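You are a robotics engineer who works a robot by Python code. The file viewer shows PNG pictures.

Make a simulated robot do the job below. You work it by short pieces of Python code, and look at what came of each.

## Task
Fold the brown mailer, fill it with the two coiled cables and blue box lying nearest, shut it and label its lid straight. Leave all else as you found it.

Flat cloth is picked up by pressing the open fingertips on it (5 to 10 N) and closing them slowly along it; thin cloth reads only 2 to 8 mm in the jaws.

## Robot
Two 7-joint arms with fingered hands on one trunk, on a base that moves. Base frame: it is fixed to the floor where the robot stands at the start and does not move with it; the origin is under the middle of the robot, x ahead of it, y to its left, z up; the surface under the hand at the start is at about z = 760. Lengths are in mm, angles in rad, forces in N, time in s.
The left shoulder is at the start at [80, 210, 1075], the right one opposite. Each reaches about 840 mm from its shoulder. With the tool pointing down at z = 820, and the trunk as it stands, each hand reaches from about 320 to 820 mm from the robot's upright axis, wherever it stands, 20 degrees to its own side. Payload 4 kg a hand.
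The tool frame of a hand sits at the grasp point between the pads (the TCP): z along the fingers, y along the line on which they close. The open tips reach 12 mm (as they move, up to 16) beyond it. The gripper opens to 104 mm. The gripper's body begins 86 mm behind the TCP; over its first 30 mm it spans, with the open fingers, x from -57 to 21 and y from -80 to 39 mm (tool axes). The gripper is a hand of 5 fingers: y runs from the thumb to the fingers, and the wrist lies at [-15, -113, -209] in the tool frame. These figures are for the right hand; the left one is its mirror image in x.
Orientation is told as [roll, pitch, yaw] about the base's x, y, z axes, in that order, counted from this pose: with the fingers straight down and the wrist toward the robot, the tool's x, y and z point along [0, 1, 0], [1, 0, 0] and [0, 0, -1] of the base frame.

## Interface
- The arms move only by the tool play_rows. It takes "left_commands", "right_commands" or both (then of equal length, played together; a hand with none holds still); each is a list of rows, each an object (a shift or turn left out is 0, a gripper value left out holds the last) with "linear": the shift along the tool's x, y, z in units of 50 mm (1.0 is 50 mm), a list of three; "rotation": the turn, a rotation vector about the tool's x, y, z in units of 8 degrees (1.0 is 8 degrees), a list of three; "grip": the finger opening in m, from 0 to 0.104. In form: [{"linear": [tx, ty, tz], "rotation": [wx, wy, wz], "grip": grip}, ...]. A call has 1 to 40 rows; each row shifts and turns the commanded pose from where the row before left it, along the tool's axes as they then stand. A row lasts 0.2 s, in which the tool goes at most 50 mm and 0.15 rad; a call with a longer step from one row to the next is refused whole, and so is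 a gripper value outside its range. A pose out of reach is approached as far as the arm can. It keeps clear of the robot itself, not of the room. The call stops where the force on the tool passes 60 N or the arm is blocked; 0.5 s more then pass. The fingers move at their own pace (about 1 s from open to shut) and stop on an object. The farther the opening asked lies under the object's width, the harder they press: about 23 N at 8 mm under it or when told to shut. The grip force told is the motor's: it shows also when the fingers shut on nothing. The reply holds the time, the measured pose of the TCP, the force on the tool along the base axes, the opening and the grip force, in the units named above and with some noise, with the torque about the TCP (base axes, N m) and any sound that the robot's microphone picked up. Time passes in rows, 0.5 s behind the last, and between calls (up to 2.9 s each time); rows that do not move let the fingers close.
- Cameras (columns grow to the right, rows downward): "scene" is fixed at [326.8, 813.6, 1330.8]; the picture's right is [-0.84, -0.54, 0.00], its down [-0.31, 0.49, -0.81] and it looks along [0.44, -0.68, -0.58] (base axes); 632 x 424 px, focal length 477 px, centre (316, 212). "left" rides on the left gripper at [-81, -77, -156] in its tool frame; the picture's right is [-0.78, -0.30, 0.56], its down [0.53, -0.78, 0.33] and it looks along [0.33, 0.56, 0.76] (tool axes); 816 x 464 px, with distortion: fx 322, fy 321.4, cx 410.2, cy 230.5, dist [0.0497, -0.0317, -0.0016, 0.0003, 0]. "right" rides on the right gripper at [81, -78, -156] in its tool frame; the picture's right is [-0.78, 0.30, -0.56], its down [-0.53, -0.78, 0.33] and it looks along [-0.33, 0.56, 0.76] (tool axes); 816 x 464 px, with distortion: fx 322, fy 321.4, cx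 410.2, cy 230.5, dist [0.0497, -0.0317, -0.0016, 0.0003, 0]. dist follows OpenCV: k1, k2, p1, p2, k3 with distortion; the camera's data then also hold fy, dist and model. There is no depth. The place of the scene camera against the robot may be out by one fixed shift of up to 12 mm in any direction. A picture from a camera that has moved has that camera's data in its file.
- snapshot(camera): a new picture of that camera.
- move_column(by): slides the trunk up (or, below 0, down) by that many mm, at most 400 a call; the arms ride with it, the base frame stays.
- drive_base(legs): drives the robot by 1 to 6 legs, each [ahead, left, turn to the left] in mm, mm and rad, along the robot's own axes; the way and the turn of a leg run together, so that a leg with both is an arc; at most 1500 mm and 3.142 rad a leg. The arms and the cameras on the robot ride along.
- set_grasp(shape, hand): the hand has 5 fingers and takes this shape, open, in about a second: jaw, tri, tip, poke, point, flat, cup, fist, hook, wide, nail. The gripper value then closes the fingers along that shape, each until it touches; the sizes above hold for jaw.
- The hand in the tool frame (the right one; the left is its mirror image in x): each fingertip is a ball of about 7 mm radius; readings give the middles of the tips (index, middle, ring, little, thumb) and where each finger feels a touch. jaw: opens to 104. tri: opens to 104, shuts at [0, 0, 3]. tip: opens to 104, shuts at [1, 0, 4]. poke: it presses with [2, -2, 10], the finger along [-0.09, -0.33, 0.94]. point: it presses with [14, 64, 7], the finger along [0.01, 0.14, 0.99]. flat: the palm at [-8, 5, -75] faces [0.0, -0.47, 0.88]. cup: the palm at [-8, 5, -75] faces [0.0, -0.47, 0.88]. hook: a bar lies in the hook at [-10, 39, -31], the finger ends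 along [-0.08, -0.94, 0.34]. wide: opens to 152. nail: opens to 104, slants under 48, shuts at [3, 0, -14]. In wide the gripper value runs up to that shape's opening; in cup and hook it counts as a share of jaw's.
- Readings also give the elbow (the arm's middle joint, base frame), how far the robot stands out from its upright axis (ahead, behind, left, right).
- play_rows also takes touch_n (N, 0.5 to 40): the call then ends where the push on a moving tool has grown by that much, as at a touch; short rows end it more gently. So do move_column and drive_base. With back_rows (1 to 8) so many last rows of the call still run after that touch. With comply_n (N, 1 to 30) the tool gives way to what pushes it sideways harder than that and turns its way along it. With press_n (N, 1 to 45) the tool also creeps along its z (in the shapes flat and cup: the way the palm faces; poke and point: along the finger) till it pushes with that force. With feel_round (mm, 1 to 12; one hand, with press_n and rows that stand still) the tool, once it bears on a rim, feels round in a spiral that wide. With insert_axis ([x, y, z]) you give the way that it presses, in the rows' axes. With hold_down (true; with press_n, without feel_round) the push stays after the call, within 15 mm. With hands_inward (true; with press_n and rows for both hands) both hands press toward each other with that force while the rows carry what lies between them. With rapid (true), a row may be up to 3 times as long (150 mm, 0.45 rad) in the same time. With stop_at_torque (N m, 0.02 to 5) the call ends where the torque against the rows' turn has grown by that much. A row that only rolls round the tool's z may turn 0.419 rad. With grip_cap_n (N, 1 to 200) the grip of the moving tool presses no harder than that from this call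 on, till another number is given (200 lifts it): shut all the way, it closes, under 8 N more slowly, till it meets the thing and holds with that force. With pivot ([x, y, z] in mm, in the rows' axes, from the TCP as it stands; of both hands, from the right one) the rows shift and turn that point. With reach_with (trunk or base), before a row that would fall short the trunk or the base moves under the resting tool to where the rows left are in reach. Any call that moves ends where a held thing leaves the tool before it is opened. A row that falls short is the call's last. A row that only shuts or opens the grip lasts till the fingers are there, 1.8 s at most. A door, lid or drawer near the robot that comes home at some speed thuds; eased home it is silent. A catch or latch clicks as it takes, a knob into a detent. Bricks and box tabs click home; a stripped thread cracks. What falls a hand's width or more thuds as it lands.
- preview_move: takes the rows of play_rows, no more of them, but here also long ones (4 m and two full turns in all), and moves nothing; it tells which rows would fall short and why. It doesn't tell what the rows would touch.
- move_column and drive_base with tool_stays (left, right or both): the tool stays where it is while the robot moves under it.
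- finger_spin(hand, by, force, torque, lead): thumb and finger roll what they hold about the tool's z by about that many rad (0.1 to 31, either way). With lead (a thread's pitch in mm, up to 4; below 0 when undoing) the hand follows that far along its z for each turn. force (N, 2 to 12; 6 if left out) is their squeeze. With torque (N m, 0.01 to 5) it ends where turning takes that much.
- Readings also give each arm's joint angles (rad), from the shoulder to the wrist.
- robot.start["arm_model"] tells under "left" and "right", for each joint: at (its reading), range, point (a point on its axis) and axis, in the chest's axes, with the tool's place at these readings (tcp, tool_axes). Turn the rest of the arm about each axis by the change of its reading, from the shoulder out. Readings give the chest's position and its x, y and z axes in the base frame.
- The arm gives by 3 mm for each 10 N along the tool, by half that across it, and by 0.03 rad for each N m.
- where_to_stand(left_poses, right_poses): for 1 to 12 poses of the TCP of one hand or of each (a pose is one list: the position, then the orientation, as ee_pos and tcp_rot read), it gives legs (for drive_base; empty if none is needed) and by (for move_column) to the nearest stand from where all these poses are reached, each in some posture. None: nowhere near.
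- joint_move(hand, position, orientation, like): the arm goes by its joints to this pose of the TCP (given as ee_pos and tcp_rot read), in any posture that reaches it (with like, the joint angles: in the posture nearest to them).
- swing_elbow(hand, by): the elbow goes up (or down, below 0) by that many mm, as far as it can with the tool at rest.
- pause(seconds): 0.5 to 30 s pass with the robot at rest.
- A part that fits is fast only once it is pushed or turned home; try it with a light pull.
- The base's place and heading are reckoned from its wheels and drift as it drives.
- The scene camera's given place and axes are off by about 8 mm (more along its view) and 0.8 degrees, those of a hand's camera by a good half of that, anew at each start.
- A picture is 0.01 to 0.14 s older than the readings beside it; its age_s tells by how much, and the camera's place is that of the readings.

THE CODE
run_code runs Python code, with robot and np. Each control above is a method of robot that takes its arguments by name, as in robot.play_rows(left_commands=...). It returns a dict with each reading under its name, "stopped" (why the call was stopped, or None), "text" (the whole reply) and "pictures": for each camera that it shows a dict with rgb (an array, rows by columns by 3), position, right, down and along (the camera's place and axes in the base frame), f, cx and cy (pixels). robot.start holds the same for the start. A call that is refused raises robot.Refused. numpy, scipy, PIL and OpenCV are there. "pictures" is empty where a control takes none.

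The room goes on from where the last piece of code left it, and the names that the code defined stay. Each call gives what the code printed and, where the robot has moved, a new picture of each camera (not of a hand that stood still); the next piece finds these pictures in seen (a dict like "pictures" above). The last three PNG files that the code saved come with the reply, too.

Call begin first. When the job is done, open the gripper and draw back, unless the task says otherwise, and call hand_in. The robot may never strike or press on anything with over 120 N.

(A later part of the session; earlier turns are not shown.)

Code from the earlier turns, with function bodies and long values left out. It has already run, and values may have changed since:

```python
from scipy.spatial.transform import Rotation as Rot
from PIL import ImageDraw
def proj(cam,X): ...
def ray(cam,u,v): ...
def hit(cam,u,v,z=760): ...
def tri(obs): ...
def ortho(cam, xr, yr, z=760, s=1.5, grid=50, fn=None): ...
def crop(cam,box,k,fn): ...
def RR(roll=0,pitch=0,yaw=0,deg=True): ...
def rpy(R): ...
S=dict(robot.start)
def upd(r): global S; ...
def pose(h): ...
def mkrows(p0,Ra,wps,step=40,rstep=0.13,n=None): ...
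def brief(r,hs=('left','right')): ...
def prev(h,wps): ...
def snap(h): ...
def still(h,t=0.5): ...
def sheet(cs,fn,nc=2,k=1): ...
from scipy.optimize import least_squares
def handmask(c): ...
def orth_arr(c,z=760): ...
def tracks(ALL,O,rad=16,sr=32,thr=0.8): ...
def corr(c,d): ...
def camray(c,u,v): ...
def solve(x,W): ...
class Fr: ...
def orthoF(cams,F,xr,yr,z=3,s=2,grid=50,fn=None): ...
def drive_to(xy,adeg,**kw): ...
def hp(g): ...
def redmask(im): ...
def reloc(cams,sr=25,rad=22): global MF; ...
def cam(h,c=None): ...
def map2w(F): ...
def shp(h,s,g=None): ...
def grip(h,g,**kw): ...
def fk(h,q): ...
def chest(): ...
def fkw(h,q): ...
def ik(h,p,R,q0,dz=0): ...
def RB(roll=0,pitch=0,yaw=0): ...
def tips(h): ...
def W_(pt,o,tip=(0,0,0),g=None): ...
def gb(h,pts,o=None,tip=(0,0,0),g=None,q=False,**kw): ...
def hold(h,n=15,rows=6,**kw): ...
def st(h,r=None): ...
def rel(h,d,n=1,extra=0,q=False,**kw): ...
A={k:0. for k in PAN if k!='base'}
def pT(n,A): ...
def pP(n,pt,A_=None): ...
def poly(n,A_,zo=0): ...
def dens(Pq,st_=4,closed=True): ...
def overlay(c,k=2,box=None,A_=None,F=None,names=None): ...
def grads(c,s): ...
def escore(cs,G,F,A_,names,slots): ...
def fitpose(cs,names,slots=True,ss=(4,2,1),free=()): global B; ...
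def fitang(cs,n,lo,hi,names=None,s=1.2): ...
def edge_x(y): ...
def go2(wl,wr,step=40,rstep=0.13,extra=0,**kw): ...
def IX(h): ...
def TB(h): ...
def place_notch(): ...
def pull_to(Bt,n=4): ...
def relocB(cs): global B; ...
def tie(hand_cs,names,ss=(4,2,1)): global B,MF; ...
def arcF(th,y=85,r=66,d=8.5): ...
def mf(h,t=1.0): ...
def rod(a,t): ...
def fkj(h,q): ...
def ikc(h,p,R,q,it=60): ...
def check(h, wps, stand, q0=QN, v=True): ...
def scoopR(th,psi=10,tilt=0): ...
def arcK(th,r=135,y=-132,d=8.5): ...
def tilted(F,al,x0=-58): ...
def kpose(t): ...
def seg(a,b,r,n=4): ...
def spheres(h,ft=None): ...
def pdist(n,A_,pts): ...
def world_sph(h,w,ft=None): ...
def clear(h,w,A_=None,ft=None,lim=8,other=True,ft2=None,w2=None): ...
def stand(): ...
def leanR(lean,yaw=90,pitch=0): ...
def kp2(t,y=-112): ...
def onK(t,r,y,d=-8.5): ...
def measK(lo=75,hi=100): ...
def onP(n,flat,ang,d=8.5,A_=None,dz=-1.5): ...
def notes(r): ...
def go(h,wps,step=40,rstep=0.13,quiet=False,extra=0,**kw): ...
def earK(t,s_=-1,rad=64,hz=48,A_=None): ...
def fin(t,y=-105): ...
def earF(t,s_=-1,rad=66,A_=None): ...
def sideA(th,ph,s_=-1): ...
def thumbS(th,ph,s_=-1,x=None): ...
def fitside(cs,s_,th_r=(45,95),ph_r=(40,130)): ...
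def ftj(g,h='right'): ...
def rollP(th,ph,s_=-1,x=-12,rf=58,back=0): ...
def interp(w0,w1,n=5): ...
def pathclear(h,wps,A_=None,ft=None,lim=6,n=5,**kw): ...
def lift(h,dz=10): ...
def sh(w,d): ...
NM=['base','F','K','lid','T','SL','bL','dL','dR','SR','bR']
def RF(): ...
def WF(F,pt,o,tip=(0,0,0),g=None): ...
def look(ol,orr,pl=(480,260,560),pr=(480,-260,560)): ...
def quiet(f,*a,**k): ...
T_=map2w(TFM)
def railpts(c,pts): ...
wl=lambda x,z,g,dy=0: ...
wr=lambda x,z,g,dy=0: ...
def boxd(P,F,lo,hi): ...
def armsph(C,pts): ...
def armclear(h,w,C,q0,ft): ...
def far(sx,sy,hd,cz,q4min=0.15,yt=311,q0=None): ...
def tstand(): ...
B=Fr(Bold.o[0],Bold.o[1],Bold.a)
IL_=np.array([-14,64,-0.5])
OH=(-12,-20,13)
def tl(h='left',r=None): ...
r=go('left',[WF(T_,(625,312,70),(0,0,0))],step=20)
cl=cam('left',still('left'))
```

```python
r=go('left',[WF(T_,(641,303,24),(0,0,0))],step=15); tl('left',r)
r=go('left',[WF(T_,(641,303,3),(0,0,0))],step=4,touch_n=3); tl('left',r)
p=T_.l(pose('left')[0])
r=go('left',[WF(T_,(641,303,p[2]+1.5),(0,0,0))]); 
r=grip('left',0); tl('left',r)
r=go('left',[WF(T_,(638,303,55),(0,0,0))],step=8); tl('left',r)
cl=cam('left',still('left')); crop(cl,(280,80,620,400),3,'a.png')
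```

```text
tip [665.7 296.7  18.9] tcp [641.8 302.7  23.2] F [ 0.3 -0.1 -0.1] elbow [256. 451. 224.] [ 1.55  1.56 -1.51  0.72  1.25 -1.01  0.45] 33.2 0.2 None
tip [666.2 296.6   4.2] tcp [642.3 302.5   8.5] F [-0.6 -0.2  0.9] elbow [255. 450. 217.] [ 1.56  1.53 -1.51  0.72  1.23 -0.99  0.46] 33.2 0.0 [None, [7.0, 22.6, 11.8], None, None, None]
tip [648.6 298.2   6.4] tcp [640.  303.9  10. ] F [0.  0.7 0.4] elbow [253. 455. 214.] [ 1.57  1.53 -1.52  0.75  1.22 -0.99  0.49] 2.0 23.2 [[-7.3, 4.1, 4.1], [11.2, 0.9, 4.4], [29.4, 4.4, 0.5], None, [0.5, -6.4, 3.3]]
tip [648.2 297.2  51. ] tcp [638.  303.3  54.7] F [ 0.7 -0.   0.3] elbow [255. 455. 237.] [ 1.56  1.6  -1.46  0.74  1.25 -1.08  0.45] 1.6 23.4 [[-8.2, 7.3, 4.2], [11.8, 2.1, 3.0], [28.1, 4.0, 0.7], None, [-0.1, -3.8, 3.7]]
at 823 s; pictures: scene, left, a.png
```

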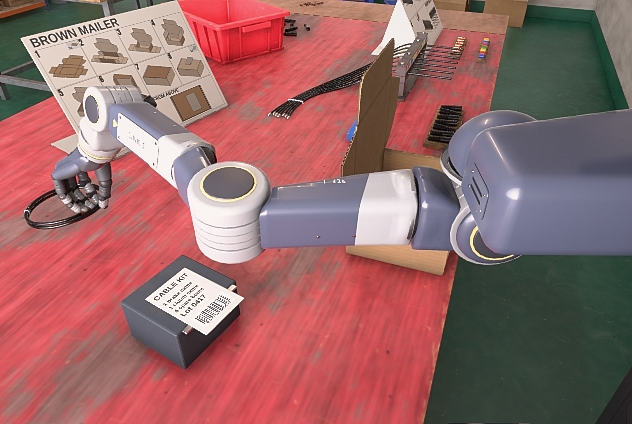

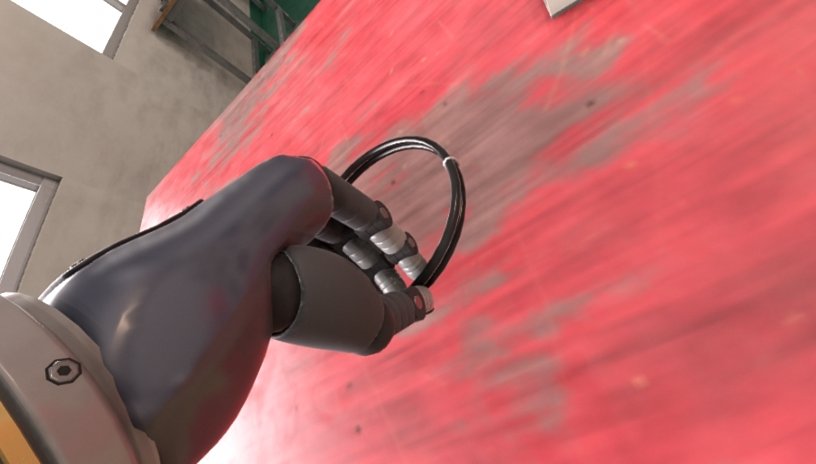

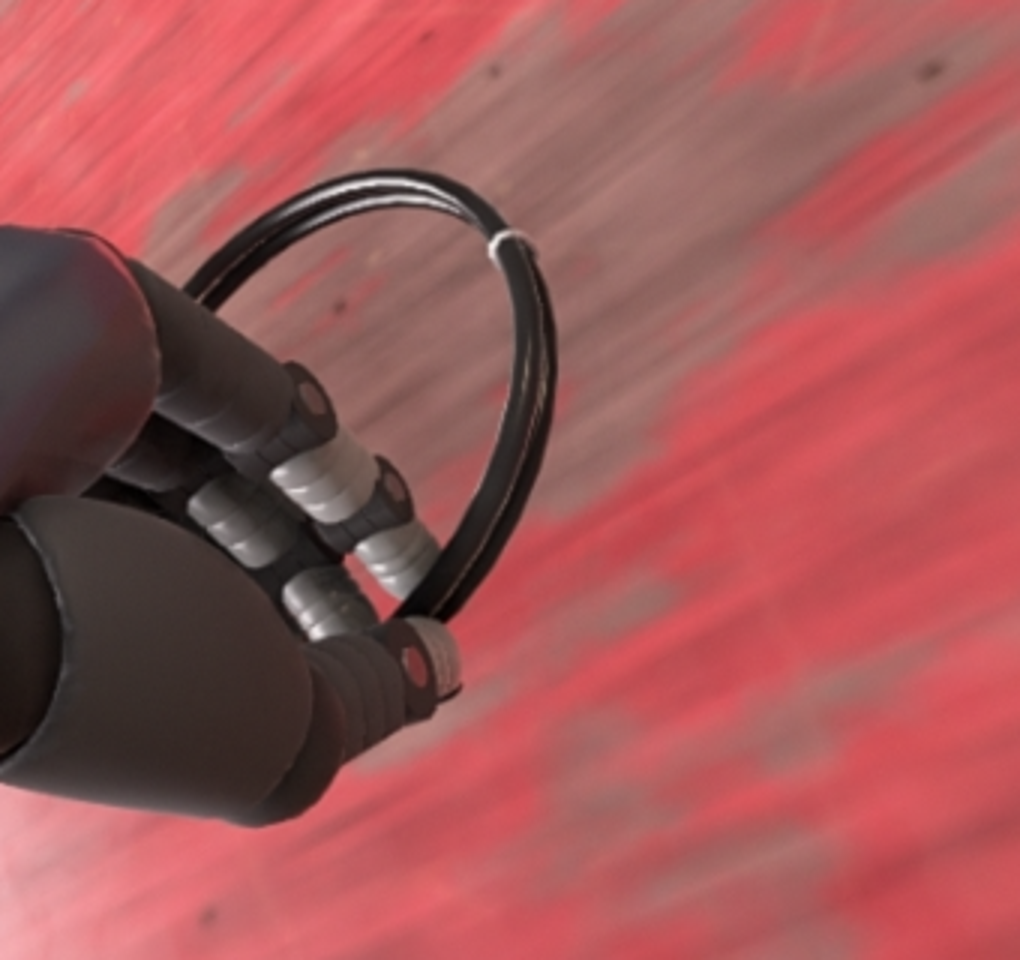

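```python
cl0=cl
r=upd(robot.move_column(by=260)); print(tstand(),r['stopped']); tl('left',r)
wps=[WF(T_,(580,290,400),(0,0,-10)),WF(T_,(420,220,450),(0,0,-50)),WF(T_,(250,100,450),(0,0,-80)),WF(T_,(160,20,450),(0,0,-100))]
r=prev('left',wps)
if 'every row' in r['text']:
    for w in wps: r=go('left',[w],step=30,rstep=0.1); tl('left',r)
print(RF().l(pose('left')[0]).round(),S['stands out'])
```

```text
(array([-244. ,  333.1]), np.float64(-69.9), 1250.2) None
tip [647.  297.6 310.9] tcp [638.1 303.  314.7] F [-0.1 -0.7 -0.9] elbow [257. 453. 496.] [ 1.56  1.6  -1.46  0.74  1.25 -1.08  0.45] 1.4 22.9 [[-5.9, 6.0, 3.6], [12.0, 3.1, 3.1], [28.3, 4.5, 5.0], None, [1.9, -4.5, 4.0]]
every row is in reach
left fingertips at the last pose, as now bent (base frame): [[626.0, 43.0, 1208.0], [644.0, 46.0, 1208.0], [659.0, 45.0, 1212.0], [674.0, 49.0, 1224.0], [632.0, 61.0, 1209.0]]
tip [586.1 285.1 397.7] tcp [578.3 291.9 401.5] F [ 0.1  0.6 -0.3] elbow [227. 495. 529.] [ 1.73  1.7  -1.33  1.05  1.32 -1.23  0.38] 1.4 23.2 [[-4.6, 5.7, 2.8], [12.6, 3.6, 3.4], [28.1, 5.2, 3.9], None, [1.8, -4.9, 4.1]]
tip [422.2 209.4 445.9] tcp [420.6 219.7 449.7] F [-0.1 -0.1  0. ] elbow [229. 502. 458.] [ 1.77  1.5  -0.84  1.5   1.42 -1.64 -0.  ] 1.9 22.9 [[-5.6, 4.6, 3.1], [9.8, 2.7, 3.3], [29.0, 5.6, 5.2], None, [2.4, -5.2, 4.3]]
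tip [246.3  89.4 449.5] tcp [250.   99.1 453.3] F [ 0.4 -0.4 -0.7] elbow [263. 441. 460.] [ 1.53  1.54 -0.8   1.81  1.66 -1.68  0.12] 1.7 23.0 [[-5.6, 5.2, 3.0], [10.7, 2.8, 2.4], [28.5, 4.4, 4.5], None, [1.5, -3.8, 4.9]]
tip [152.2  14.2 447.2] tcp [159.2  22.1 450.5] F [-0.3  0.2 -0.1] elbow [281. 354. 475.] [ 1.23  1.58 -0.86  1.8   1.7  -1.61  0.09] 1.9 23.2 [[-5.0, 5.2, 2.7], [9.5, 3.2, 3.3], [28.9, 4.6, 4.5], None, [1.8, -4.8, 3.6]]
[431. 272. 450.] [492.0, 270.0, 568.0, 562.0]
at 833 s; pictures: scene, right, left
```

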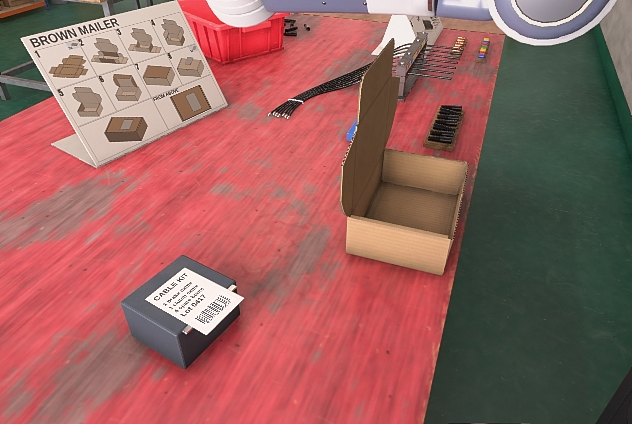

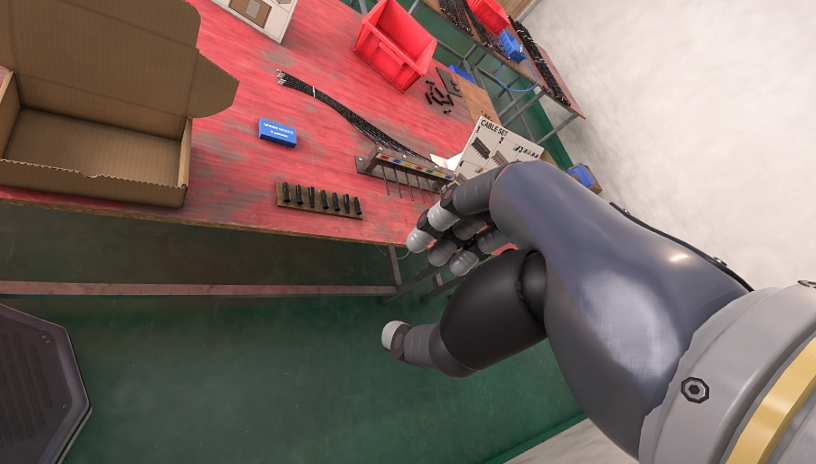

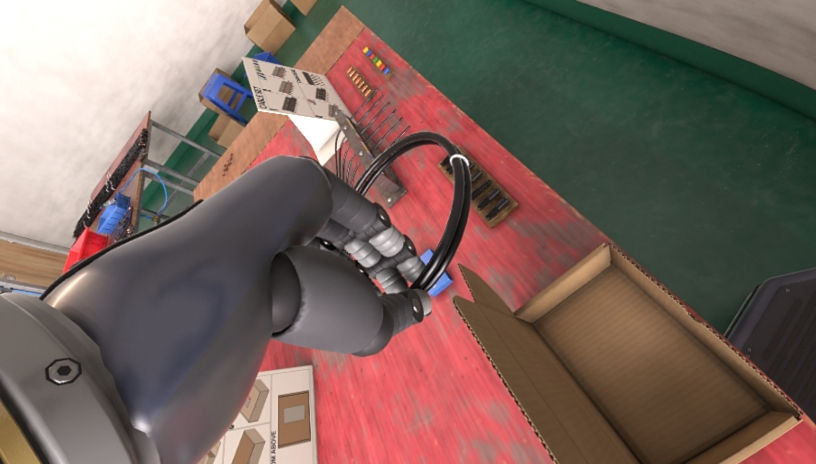

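```python
drive_to(T_.w([-320,90,0])[:2],T_.a-70)
drive_to(T_.w([-320,90,0])[:2],T_.a)
drive_to(T_.w([-440,80,0])[:2],T_.a)
print(tstand(),B.l(pose('left')[0]).round(),B.l(pose('right')[0]).round())
wl_=W_((-45,110,330),(0,0,-72)); wr_=W_((-110,-270,330),(0,0,65))
print(clear('left',wl_,lim=20,other=False))
r=upd(robot.move_column(by=-70))
go2([wl_],[wr_],step=30,rstep=0.1)
cl=cam('left',still('left')); cr=cam('right')
fitpose([cl,cr],NM,slots=False,ss=(5,3,2,1))
sheet([overlay(cl,1.2,names=NM),overlay(cr,1.2,names=NM)],'a.png',nc=1)
crop(cl,(320,100,520,320),5,'b.png')
```

```text
[148.6, 21.8, -1.005] None
[148.1, 24.9, 0.188] None
[32.2, -18.0, 0.21] None
(array([-442.8,   76.8]), np.float64(0.1), 1246.8) [-107.  272.  451.] [-142. -248.  536.]
{}
L tcp [-44.7 110.3 328.4] rpy [ -0.1   0.2 -72.1] F [-0.9  0.6 -1.8] g 1.2 23.2 idx [-47.8 101.1 324.8] thb [-46.8 120.3 324.5]
  > left_touch: [[-8.1, 5.4, 3.0], [12.2, 1.7, 2.1], [31.2, 4.1, 7.6], -, [2.4, -5.9, 3.3]]
R tcp [-108.3 -270.   328.8] rpy [ 0.2  0.  64.7] F [ 0.2 -0.8  0.9] g 42.3 0.1 idx [-101.4 -240.   324.8] thb [-120.6 -297.5  325.4]
shift [-0.9  0. ] turn 0.24 Fr(564.4,94.6,12.21,763.0) {}
at 846 s; pictures: scene, right, left, a.png, b.png
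```

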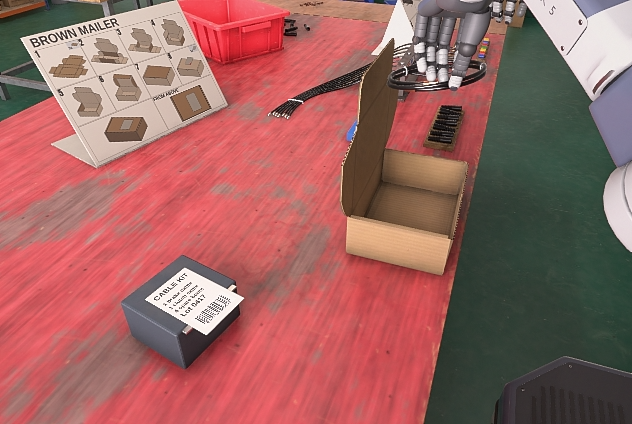

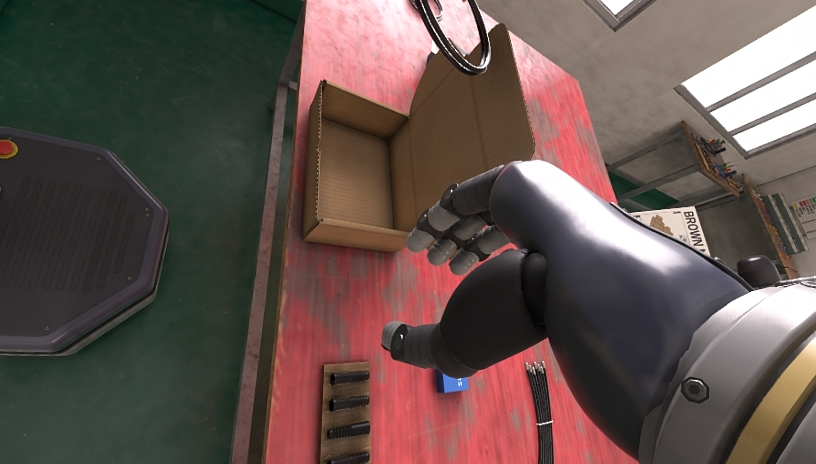

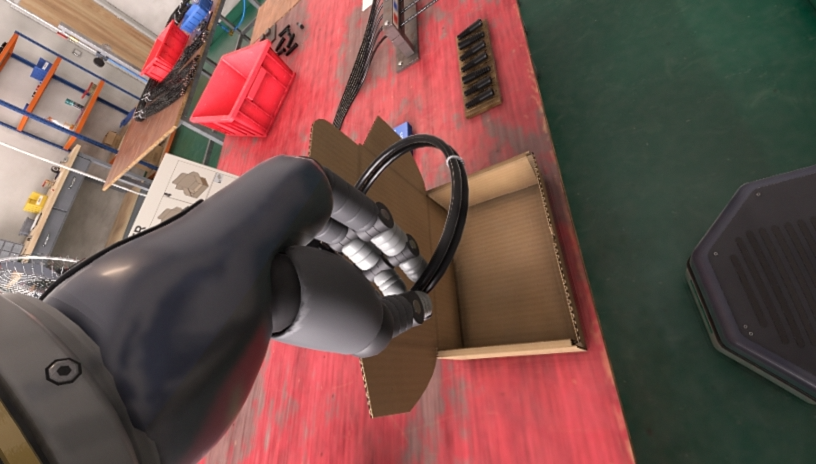

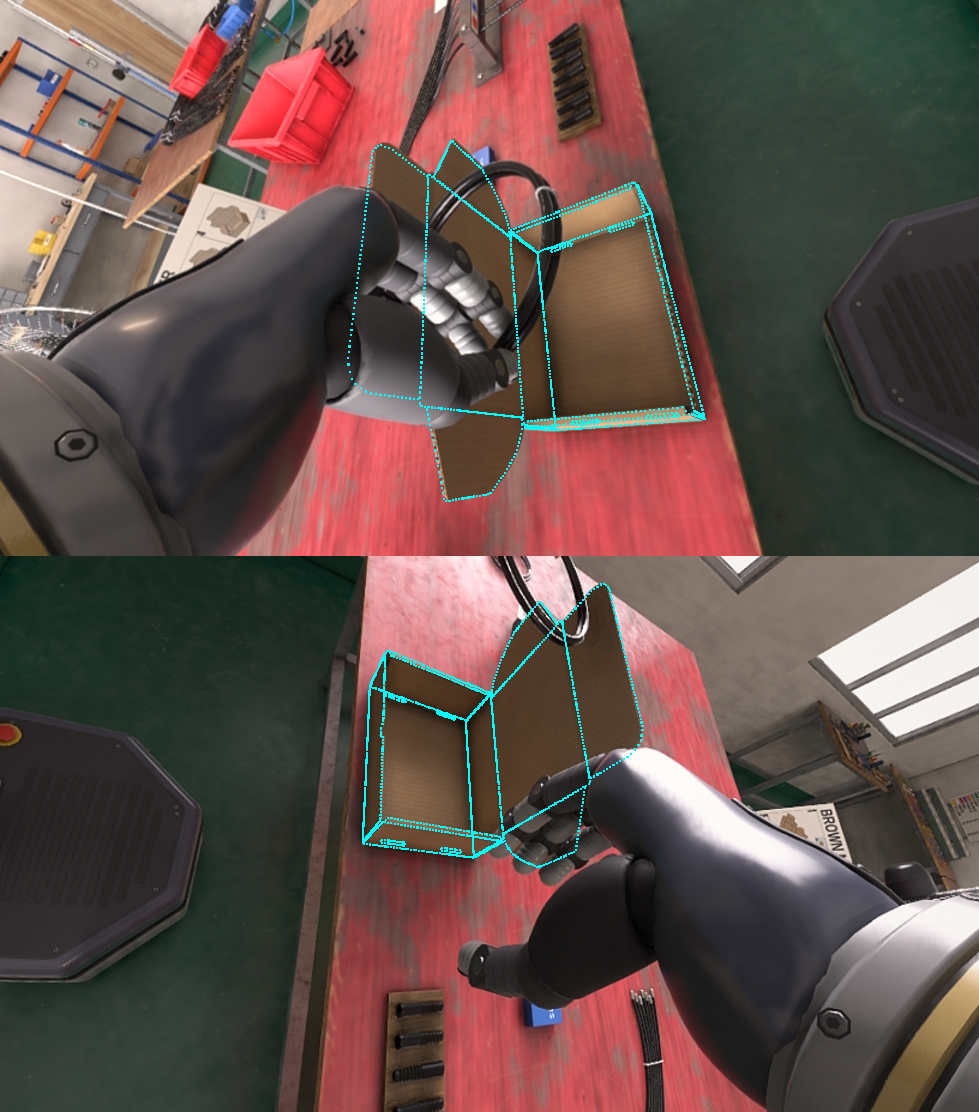

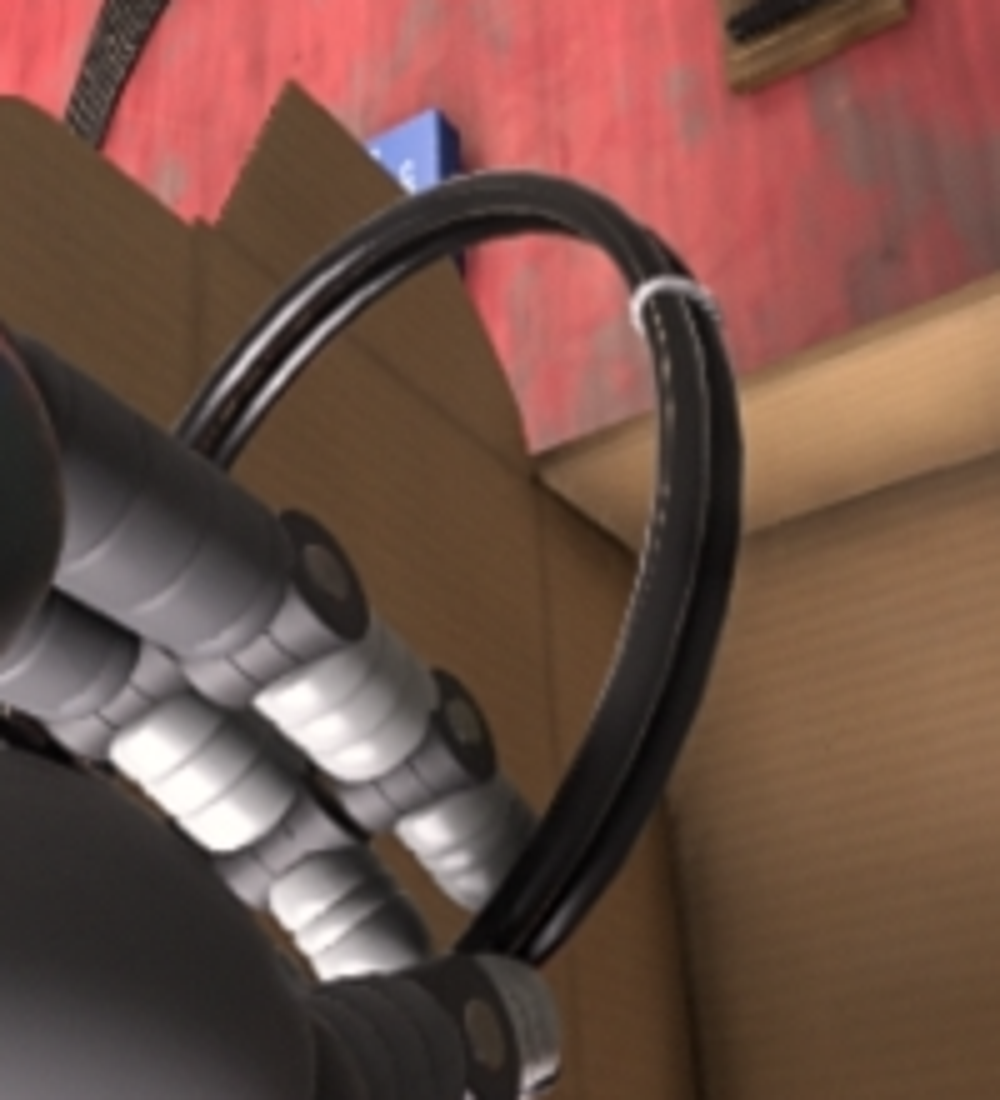

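```python
def ringfit(obs,c0,R0_=66,Rn=np.eye(3),fixR=True):
    th=np.linspace(0,2*np.pi,720)
    def pts(q): 
        Rm=Rn@Rot.from_rotvec([q[3],q[4],0]).as_matrix(); return q[:3]+q[5]*(np.cos(th)[:,None]*Rm[:,0]+np.sin(th)[:,None]*Rm[:,1]),Rm
    def res(q):
        P,_=pts(q); out=[(q[5]-R0_)*(2 if fixR else 0.05)]
        for c,uv in obs:
            u=proj(c,P); a=u[:-1];d=u[1:]-a
            for p in uv:
                t=np.clip(((p-a)*d).sum(1)/(d*d).sum(1).clip(1e-9),0,1); out.append(np.linalg.norm(a+t[:,None]*d-p,axis=1).min())
        return np.array(out)
    r=least_squares(res,np.r_[c0,0,0,R0_],x_scale=[1,1,1,.02,.02,1]); P,Rm=pts(r.x); print('res',np.abs(r.fun).max().round(1),'R',r.x[5].round(1)); return r.x[:3],Rm[:,2],P
p,R=pose('left')
uvl=np.array([(205,450),(320,300),(430,225),(530,200),(620,235),(680,310),(700,450),(680,620),(610,790),(510,945)])/5+[319.5,99.5]
uvr=np.array([(425,10),(441,44),(470,68),(485,60),(483,30),(473,5)],float)
c_,n_,P_=ringfit([(cl,uvl),(cr,uvr)],p+R@[15,66,3])
CT=R.T@(c_-p); NT=R.T@n_; RINGT=(P_[::20]-p)@R; print(CT.round(1),NT.round(3),np.linalg.norm(RINGT,axis=1).min())
def ringclear(w,A_=None):
    P=B.l(RINGT@w[1].T+w[0]); return {n:round((pdist(n,A,P)-4).min()) for n in ('F','K','lid','IL','IR','base') if (pdist(n,A,P)-4).min()<15}
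for yaw in (-72,-80):
  for z in (200,100,60,18):
    w=W_((5,-8,z),(0,0,yaw),CT); print(yaw,z,B.l(w[0]).round(),ringclear(w),clear('left',w,ft=ftj(22,'left'),lim=10))
```

```text
res 1.7 R 66.8
[ 9.4 64.  15.1] [ 0.16   0.141 -0.977] 4.376988903194141
-72 200 [-24.  50. 215.] {'lid': 9} {}
-72 100 [-24.  50. 115.] {'K': 11, 'lid': 9} {}
-72 60 [-24.  50.  75.] {'K': 9} {}
-72 18 [-24.  50.  33.] {'K': 9, 'base': -3} {}
-80 200 [-15.  53. 215.] {'lid': 9} {}
-80 100 [-15.  53. 115.] {'K': 11, 'lid': 9} {}
-80 60 [-15.  53.  75.] {'K': 9} {}
-80 18 [-15.  53.  33.] {'K': 8, 'base': -3} {}
at 846 s; pictures: none, as the robot has not moved
```

```python
def levelR(R0_,NT):
    n=R0_@NT; n=n*np.sign(n[2]); ax=np.cross(n,[0,0,1]); return Rot.from_rotvec(ax/np.linalg.norm(ax)*np.arccos(n[2])).as_matrix()@R0_
Rk=levelR(RB(0,0,-78),NT); print(np.degrees(rpy(B.R.T@Rk)).round())
def wk(x,y,z): return W_((x,y,z),Rk,CT)
for z in (200,100,40,12): w=wk(6,-12,z); print(z,B.l(w[0]).round(),ringclear(w),clear('left',w,ft=ftj(22,'left'),lim=10))
wps=[wk(-10,-5,250),wk(2,-12,130)]
r=prev('left',wps+[wk(6,-12,10)])
if 'every row' in r['text']:
    r=go('left',wps,step=25); st('left',r)
    cl=cam('left'); cr=cam('right'); 
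    im=overlay(cl,2,names=NM); d=ImageDraw.Draw(im); p,R=pose('left')
    for u,v in proj(cl,RINGT@R.T+p)*2+1: d.ellipse([u-2,v-2,u+2,v+2],fill=(255,255,0))
    im.save('a.png')
```

```text
[  9.  -8. -79.]
200 [-18.  50. 204.] {'lid': 7} {}
100 [-18.  50. 104.] {'lid': 7} {}
40 [-18.  50.  44.] {'K': 7} {}
12 [-18.  50.  16.] {'K': 6, 'base': 5} {'idxT-base': 4, 'midT-base': 7, 'thb-base': 10, 'thbT-base': 1, 'thb-bL': 8, 'thb-IL': 8, 'idxT-table': 7, 'midT-table': 10, 'thbT-table': 4}
every row is in reach
left fingertips at the last pose, as now bent (base frame): [[535.0, 128.0, 774.0], [550.0, 138.0, 778.0], [565.0, 145.0, 783.0], [574.0, 153.0, 798.0], [534.0, 148.0, 774.0]]
L tcp [-22.9  50.  134. ] rpy [  9.3  -8.2 -78.6] F [-0.6  1.1  0.1] g 2.2 23.0 idx [-28.   40.3 131.1] thb [-23.9  59.9 129.5]
  > left_touch: [[-8.7, 4.9, 3.4], [10.0, 1.5, 3.7], [31.2, 5.0, 7.1], -, [0.4, -5.8, 4.4]]
at 848 s; pictures: scene, left, a.png
```

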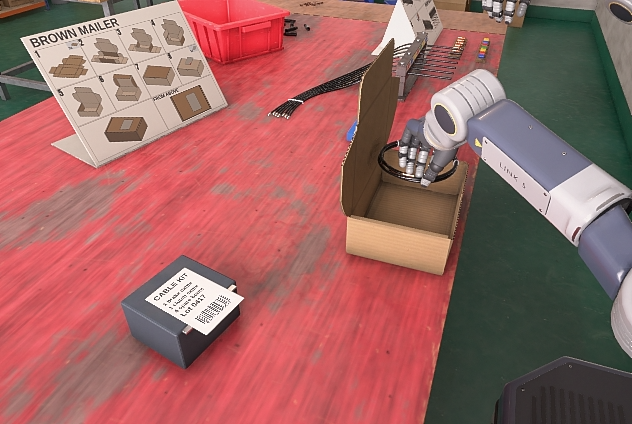

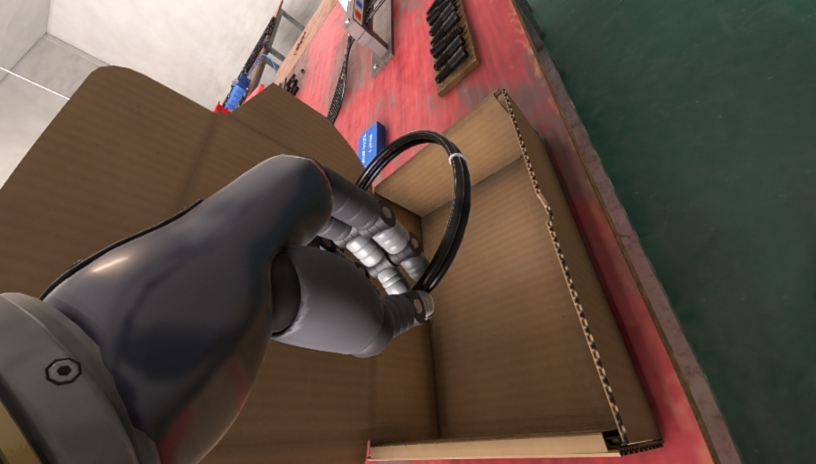

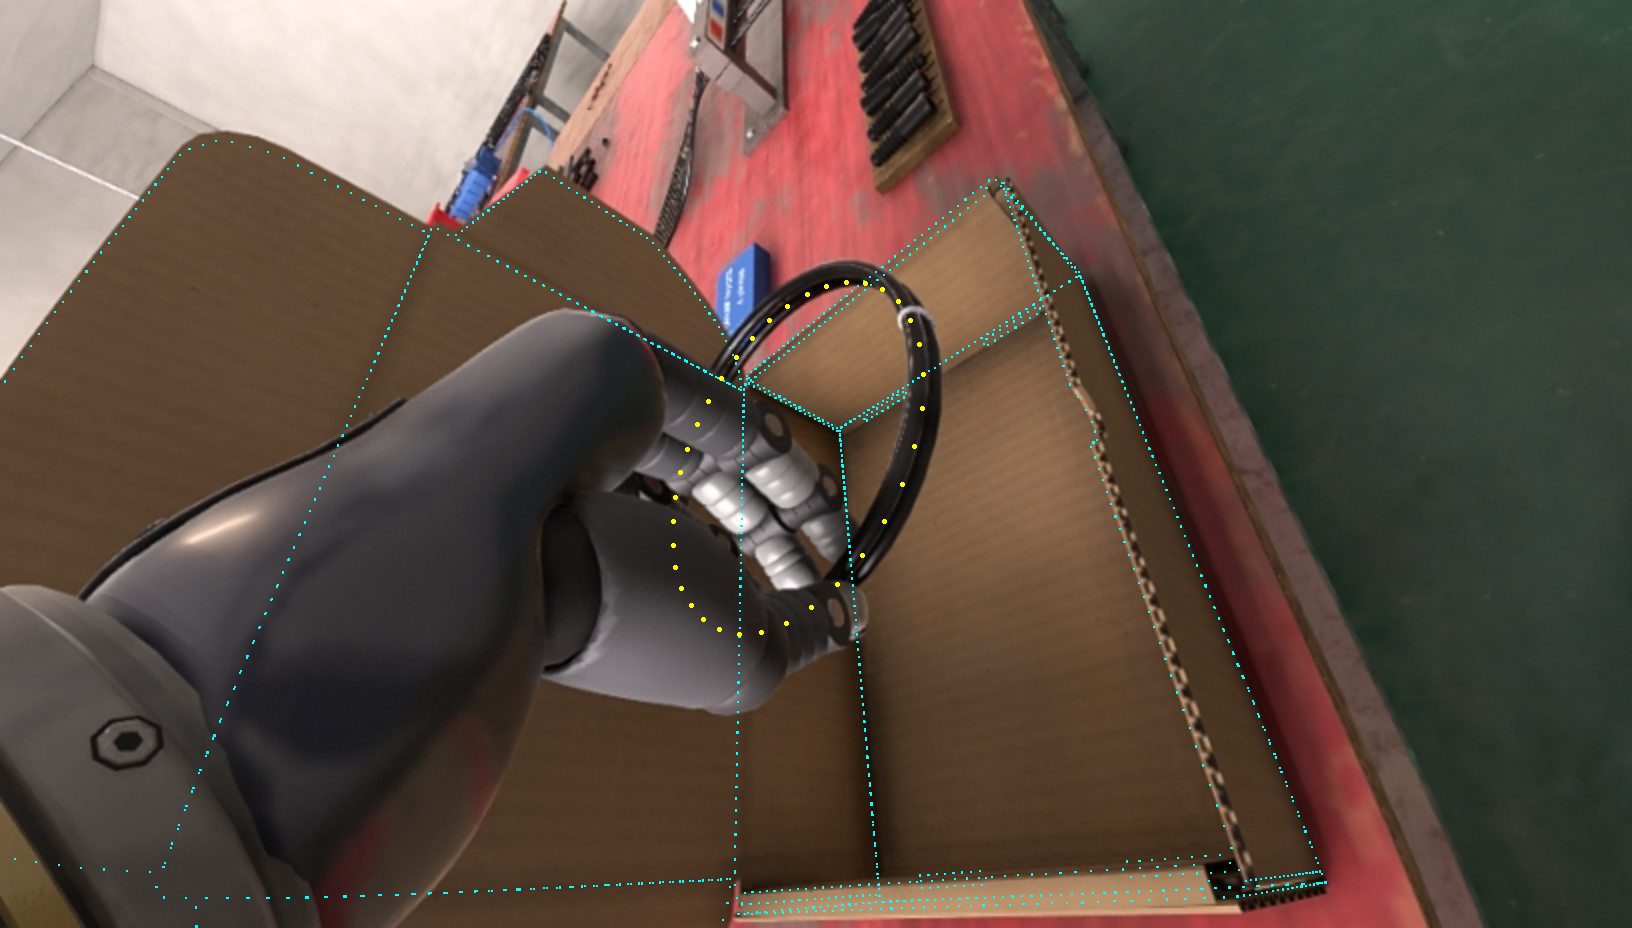

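```python
fitpose([cl,cr],NM,slots=False,ss=(2,1))
r=go('left',[wk(4,-14,90),wk(5,-14,35)],step=15); st('left',r)
r=go('left',[wk(8,-14,3)],step=4,touch_n=2.5); st('left',r)
r=grip('left',22); st('left',r)
r=rel('left',[0,0,30],3,q=True)
gb('left',[(-25,55,130)],RB(0,0,-80),step=25)
cl=cam('left',still('left')); orthoF(cl,B,(-100,100),(-140,140),z=9,s=4,grid=25,fn='a.png')
```

```text
shift [0.4 0. ] turn -0.57 Fr(564.8,94.8,11.64,763.0) {}
L tcp [-19.6  47.1  40.4] rpy [  9.3  -8.2 -78. ] F [-0.2 -0.2 -0.7] g 1.4 22.6 idx [-22.1  39.   38.2] thb [-17.1  56.7  36.6]
  > left_touch: [[-4.7, 2.6, 2.7], [12.8, 5.7, 4.0], [22.8, 2.2, 5.4], -, [3.1, -5.4, 3.8]]
L tcp [-17.1  47.3  16.9] rpy [  9.7  -8.3 -78.1] F [ 0.6 -0.  -0.7] g 1.0 23.1 idx [-19.6  37.5  13.9] thb [-18.9  57.1  12.2]
  STOPPED: stopped in row 9 (left hand): the force on the tool changed by as much as was asked; the c
  > left_touch: [[-5.9, 3.8, 2.3], [12.5, 1.6, 3.7], [23.7, -0.7, 4.1], -, [1.5, -4.9, 4.2]]
L tcp [-17.3  47.4  16.9] rpy [  9.4  -8.4 -78. ] F [-0.7  0.1  0.1] g 23.9 0.2 idx [-18.5  28.5  15.3] thb [-20.8  66.7  11.4]
  > left_mean force: [-0.11, -0.01, 0.51]
  > left_touch: [-, -, -, -, [-3.6, -23.6, 12.6]]
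L tcp [-26.4  53.9 128.7] rpy [ -0.2   0.1 -80.1] F [-0.5  0.3 -0.4] g 23.8 0.0 idx [-28.9  35.3 125.3] thb [-30.2  72.3 126. ]
at 858 s; pictures: scene, left, a.png
```

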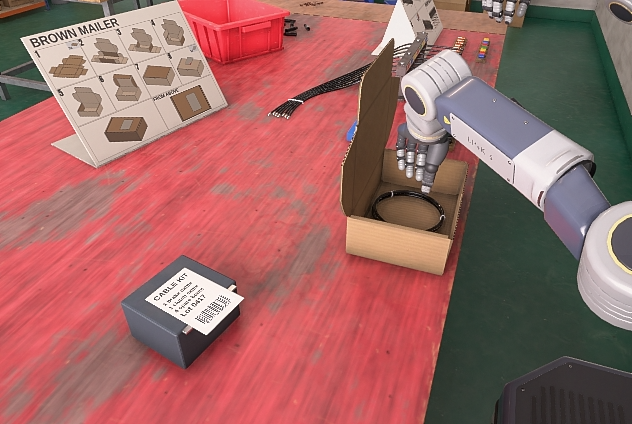

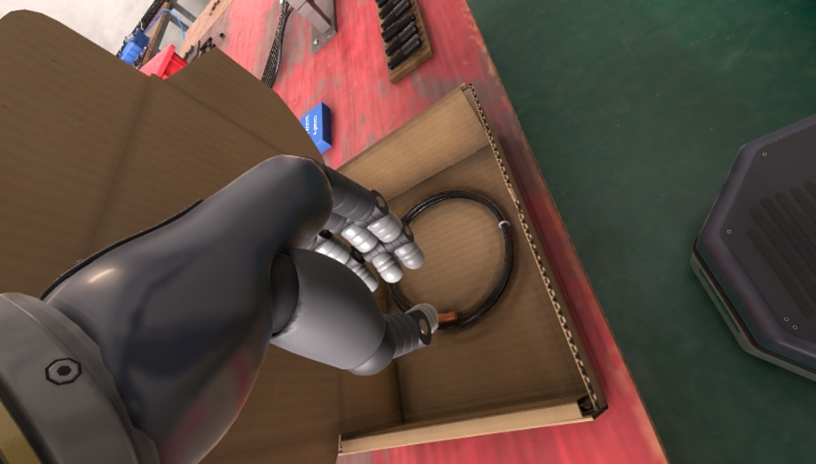

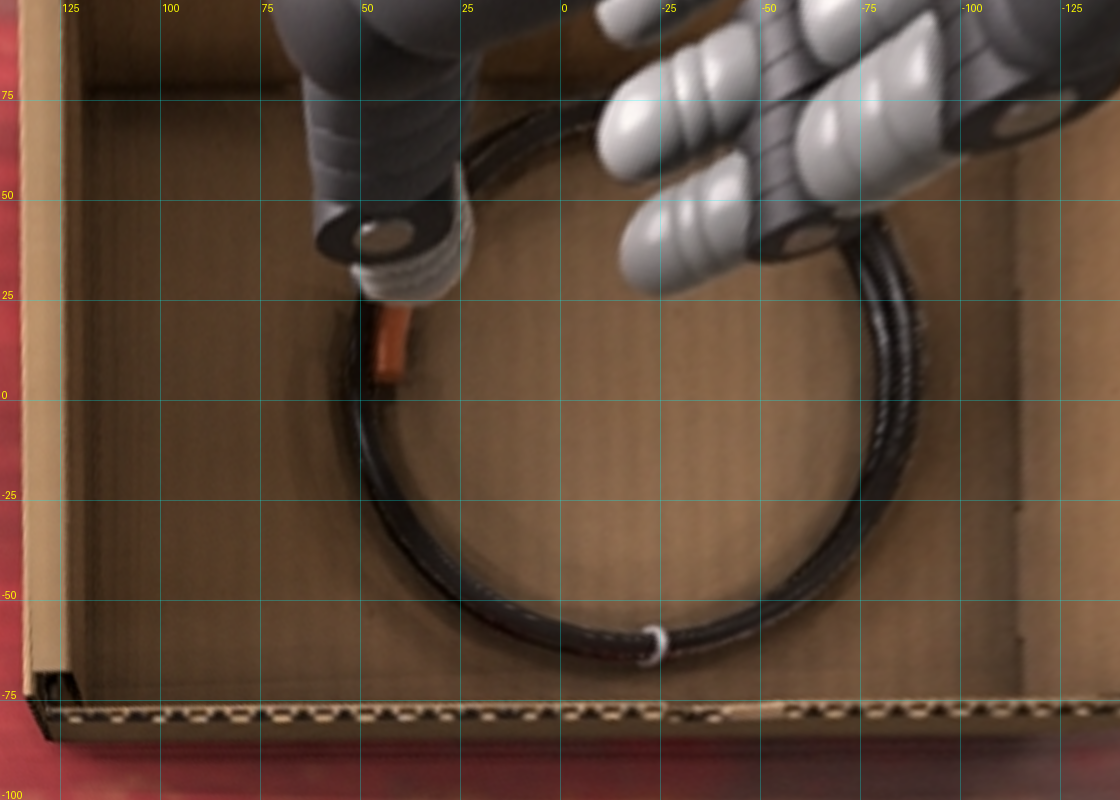

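```python
go2([W_((-40,120,250),(0,0,-65)),W_((-70,240,330),(0,0,-30))],[W_((-120,-270,380),(0,0,60)),W_((-140,-270,430),(0,-5,50))],step=35)
print(RF().l(S['left_elbow']).round(),RF().l(S['right_elbow']).round(),S['stands out'])
drive_to(T_.w([-330,250,0])[:2],T_.a+15)
print(tstand(),T_.l(S['left_elbow']).round(),T_.l(S['left_ee_pos']).round(),T_.l(S['right_ee_pos']).round())
grip('left',34)
wps=[WF(T_,(170,660,230),(0,0,15)),WF(T_,(265,690,110),(0,0,25))]
r=prev('left',wps+[WF(T_,(281,709,8),(0,0,25))])
C=Fr(*RF().o[:2],RF().a,S['chest position'][2]); q=np.array(S['left_joint angles'])
for w in wps+[WF(T_,(281,709,8),(0,0,25))]:
    q,e,m,cl_,el=armclear('left',w,C,q,ftj(34,'left')); print(round(e),round(m,2),cl_,el)
```

```text
L tcp [-68.9 238.  332.6] rpy [  0.2   0.  -30.3] F [ 0.1 -0.2 -0.3] g 23.8 0.1 idx [-56.4 224.1 329.2] thb [-85.4 247.  329.9]
R tcp [-141.  -268.8  428.8] rpy [ 0.1 -4.7 49.9] F [0.3 1.  0.4] g 42.3 0.0 idx [-126.5 -241.4  427.3] thb [-159.7 -292.   422.9]
[202. 487. 382.] [ 165. -500.  403.] [538.0, 270.0, 558.0, 566.0]
[109.1, 179.4, 0.464] None
(array([-326.8,  254.1]), np.float64(14.7), 1175.8) [-260.  770.  385.] [ 70. 602. 332.] [126.  92. 431.]
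every row is in reach
left fingertips at the last pose, as now bent (base frame): [[634.0, 760.0, 769.0], [624.0, 774.0, 768.0], [615.0, 788.0, 772.0], [606.0, 800.0, 784.0], [592.0, 736.0, 769.0]]
0 0.72 {'table': (219, np.str_('midT')), 'disp': 217, 'box': 330} [-211.  756.  358.]
0 0.92 {'table': (99, np.str_('midT')), 'disp': 159, 'box': 296} [-141.  694.  287.]
0 0.64 {'table': (-3, np.str_('midT')), 'disp': 103, 'box': 309} [-126.  652.  248.]
at 864 s; pictures: scene, right, left
```

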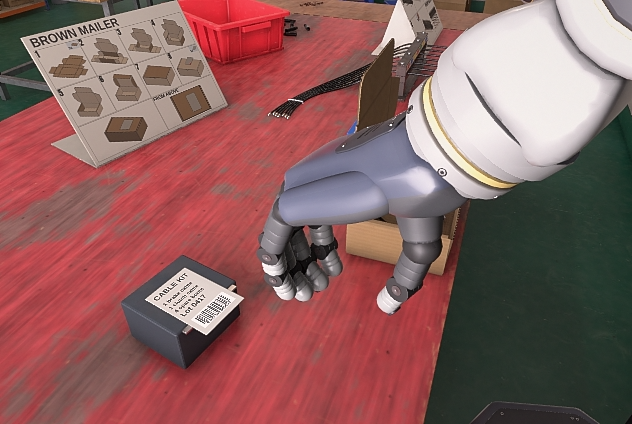

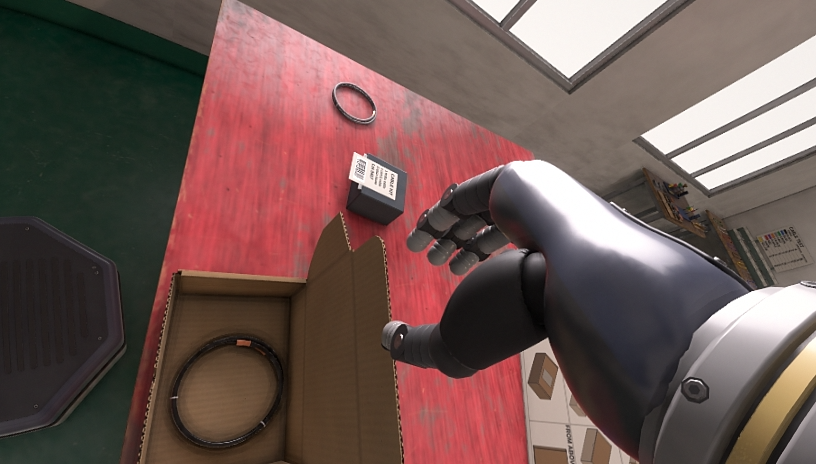

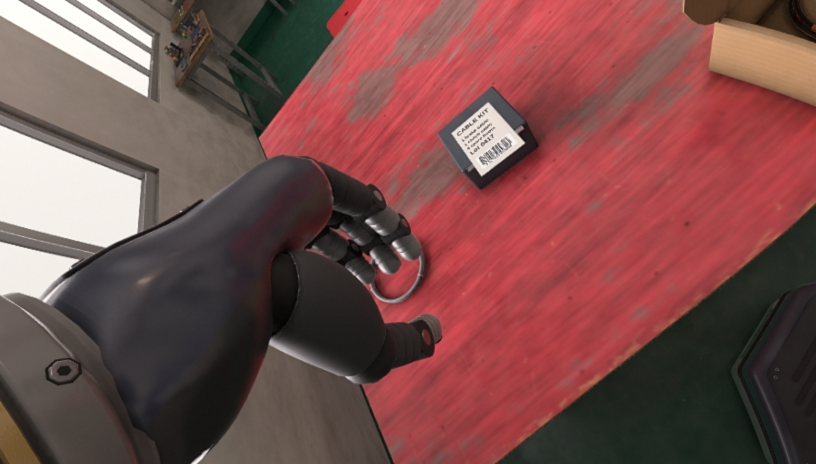

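```python
r=go('left',[WF(T_,(170,660,230),(0,0,15)),WF(T_,(255,715,100),(0,0,20))],step=35); tl('left',r)
cl=cam('left',still('left')); orthoF(cl,T_,(230,450),(630,850),z=7,s=4.5,grid=25,fn='a.png')
```

```text
tip [279.6 716.   97.7] tcp [255.3 713.  100.9] F [-0.2 -0.1  0.3] elbow [-162.  715.  308.] [ 0.71  1.22 -1.36  1.03  0.89 -0.96  0.47] 35.2 0.0 None
at 867 s; pictures: scene, left, a.png
```

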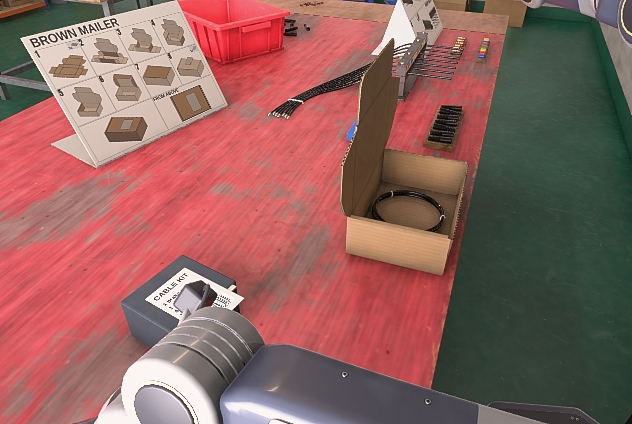

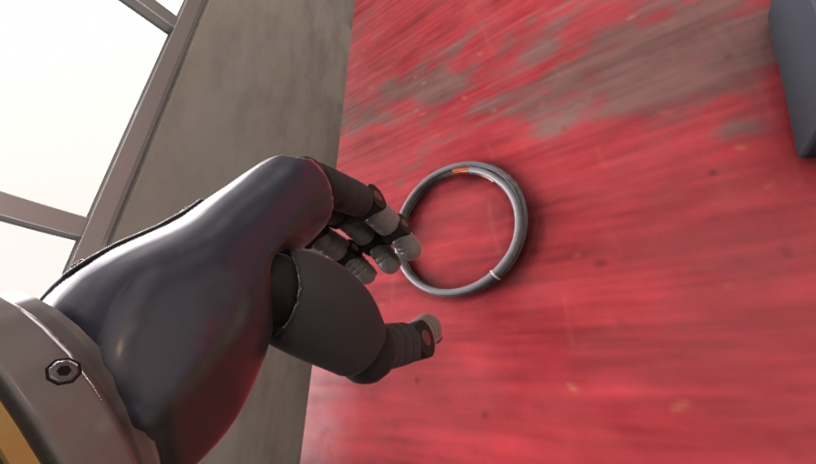

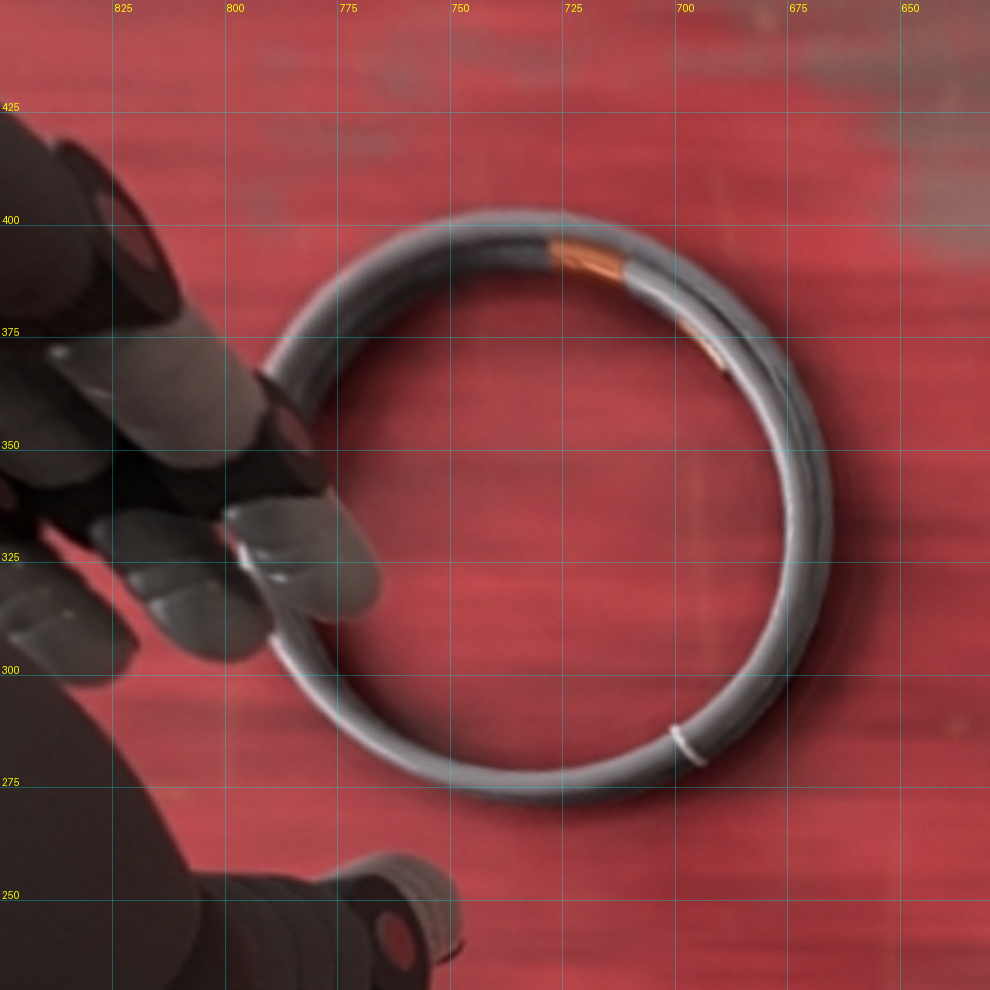

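```python
o=(0,0,12)
r=go('left',[WF(T_,(277.5,714.5,24),o)],step=20); tl('left',r)
r=go('left',[WF(T_,(277.5,714.5,3),o)],step=4,touch_n=2.5); tl('left',r)
p=T_.l(pose('left')[0])
r=go('left',[WF(T_,(277.5,714.5,p[2]+1.0),o)]); 
r=grip('left',0); tl('left',r)
r=go('left',[WF(T_,(275,713,60),o)],step=8); tl('left',r)
cl=cam('left',still('left')); crop(cl,(280,80,620,400),3,'a.png')
```

```text
tip [300.9 715.9  21.1] tcp [276.5 716.2  24.4] F [ 0.7 -0.5 -0.1] elbow [-136.  685.  285.] [ 0.58  1.14 -1.34  0.72  1.04 -0.74  0.13] 35.2 0.0 None
tip [304.  712.5   4.8] tcp [279.6 713.    7.9] F [-0.3 -0.   1. ] elbow [-134.  680.  276.] [ 0.55  1.11 -1.33  0.67  1.04 -0.7   0.09] 35.3 0.1 None
tip [285.6 711.5   6.5] tcp [276.7 715.4  10.6] F [-0.5 -0.8 -0.5] elbow [-136.  682.  277.] [ 0.56  1.11 -1.34  0.69  1.03 -0.71  0.11] 6.8 4.4 None
tip [285.  711.9  56.4] tcp [275.1 713.7  60.1] F [-0.2  0.6 -0.8] elbow [-141.  698.  292.] [ 0.62  1.17 -1.31  0.82  1.01 -0.83  0.16] 0.2 22.7 [[-5.5, 4.3, 4.1], [12.9, -1.7, 2.5], None, None, [0.6, -7.1, 3.0]]
at 875 s; pictures: scene, left, a.png
```

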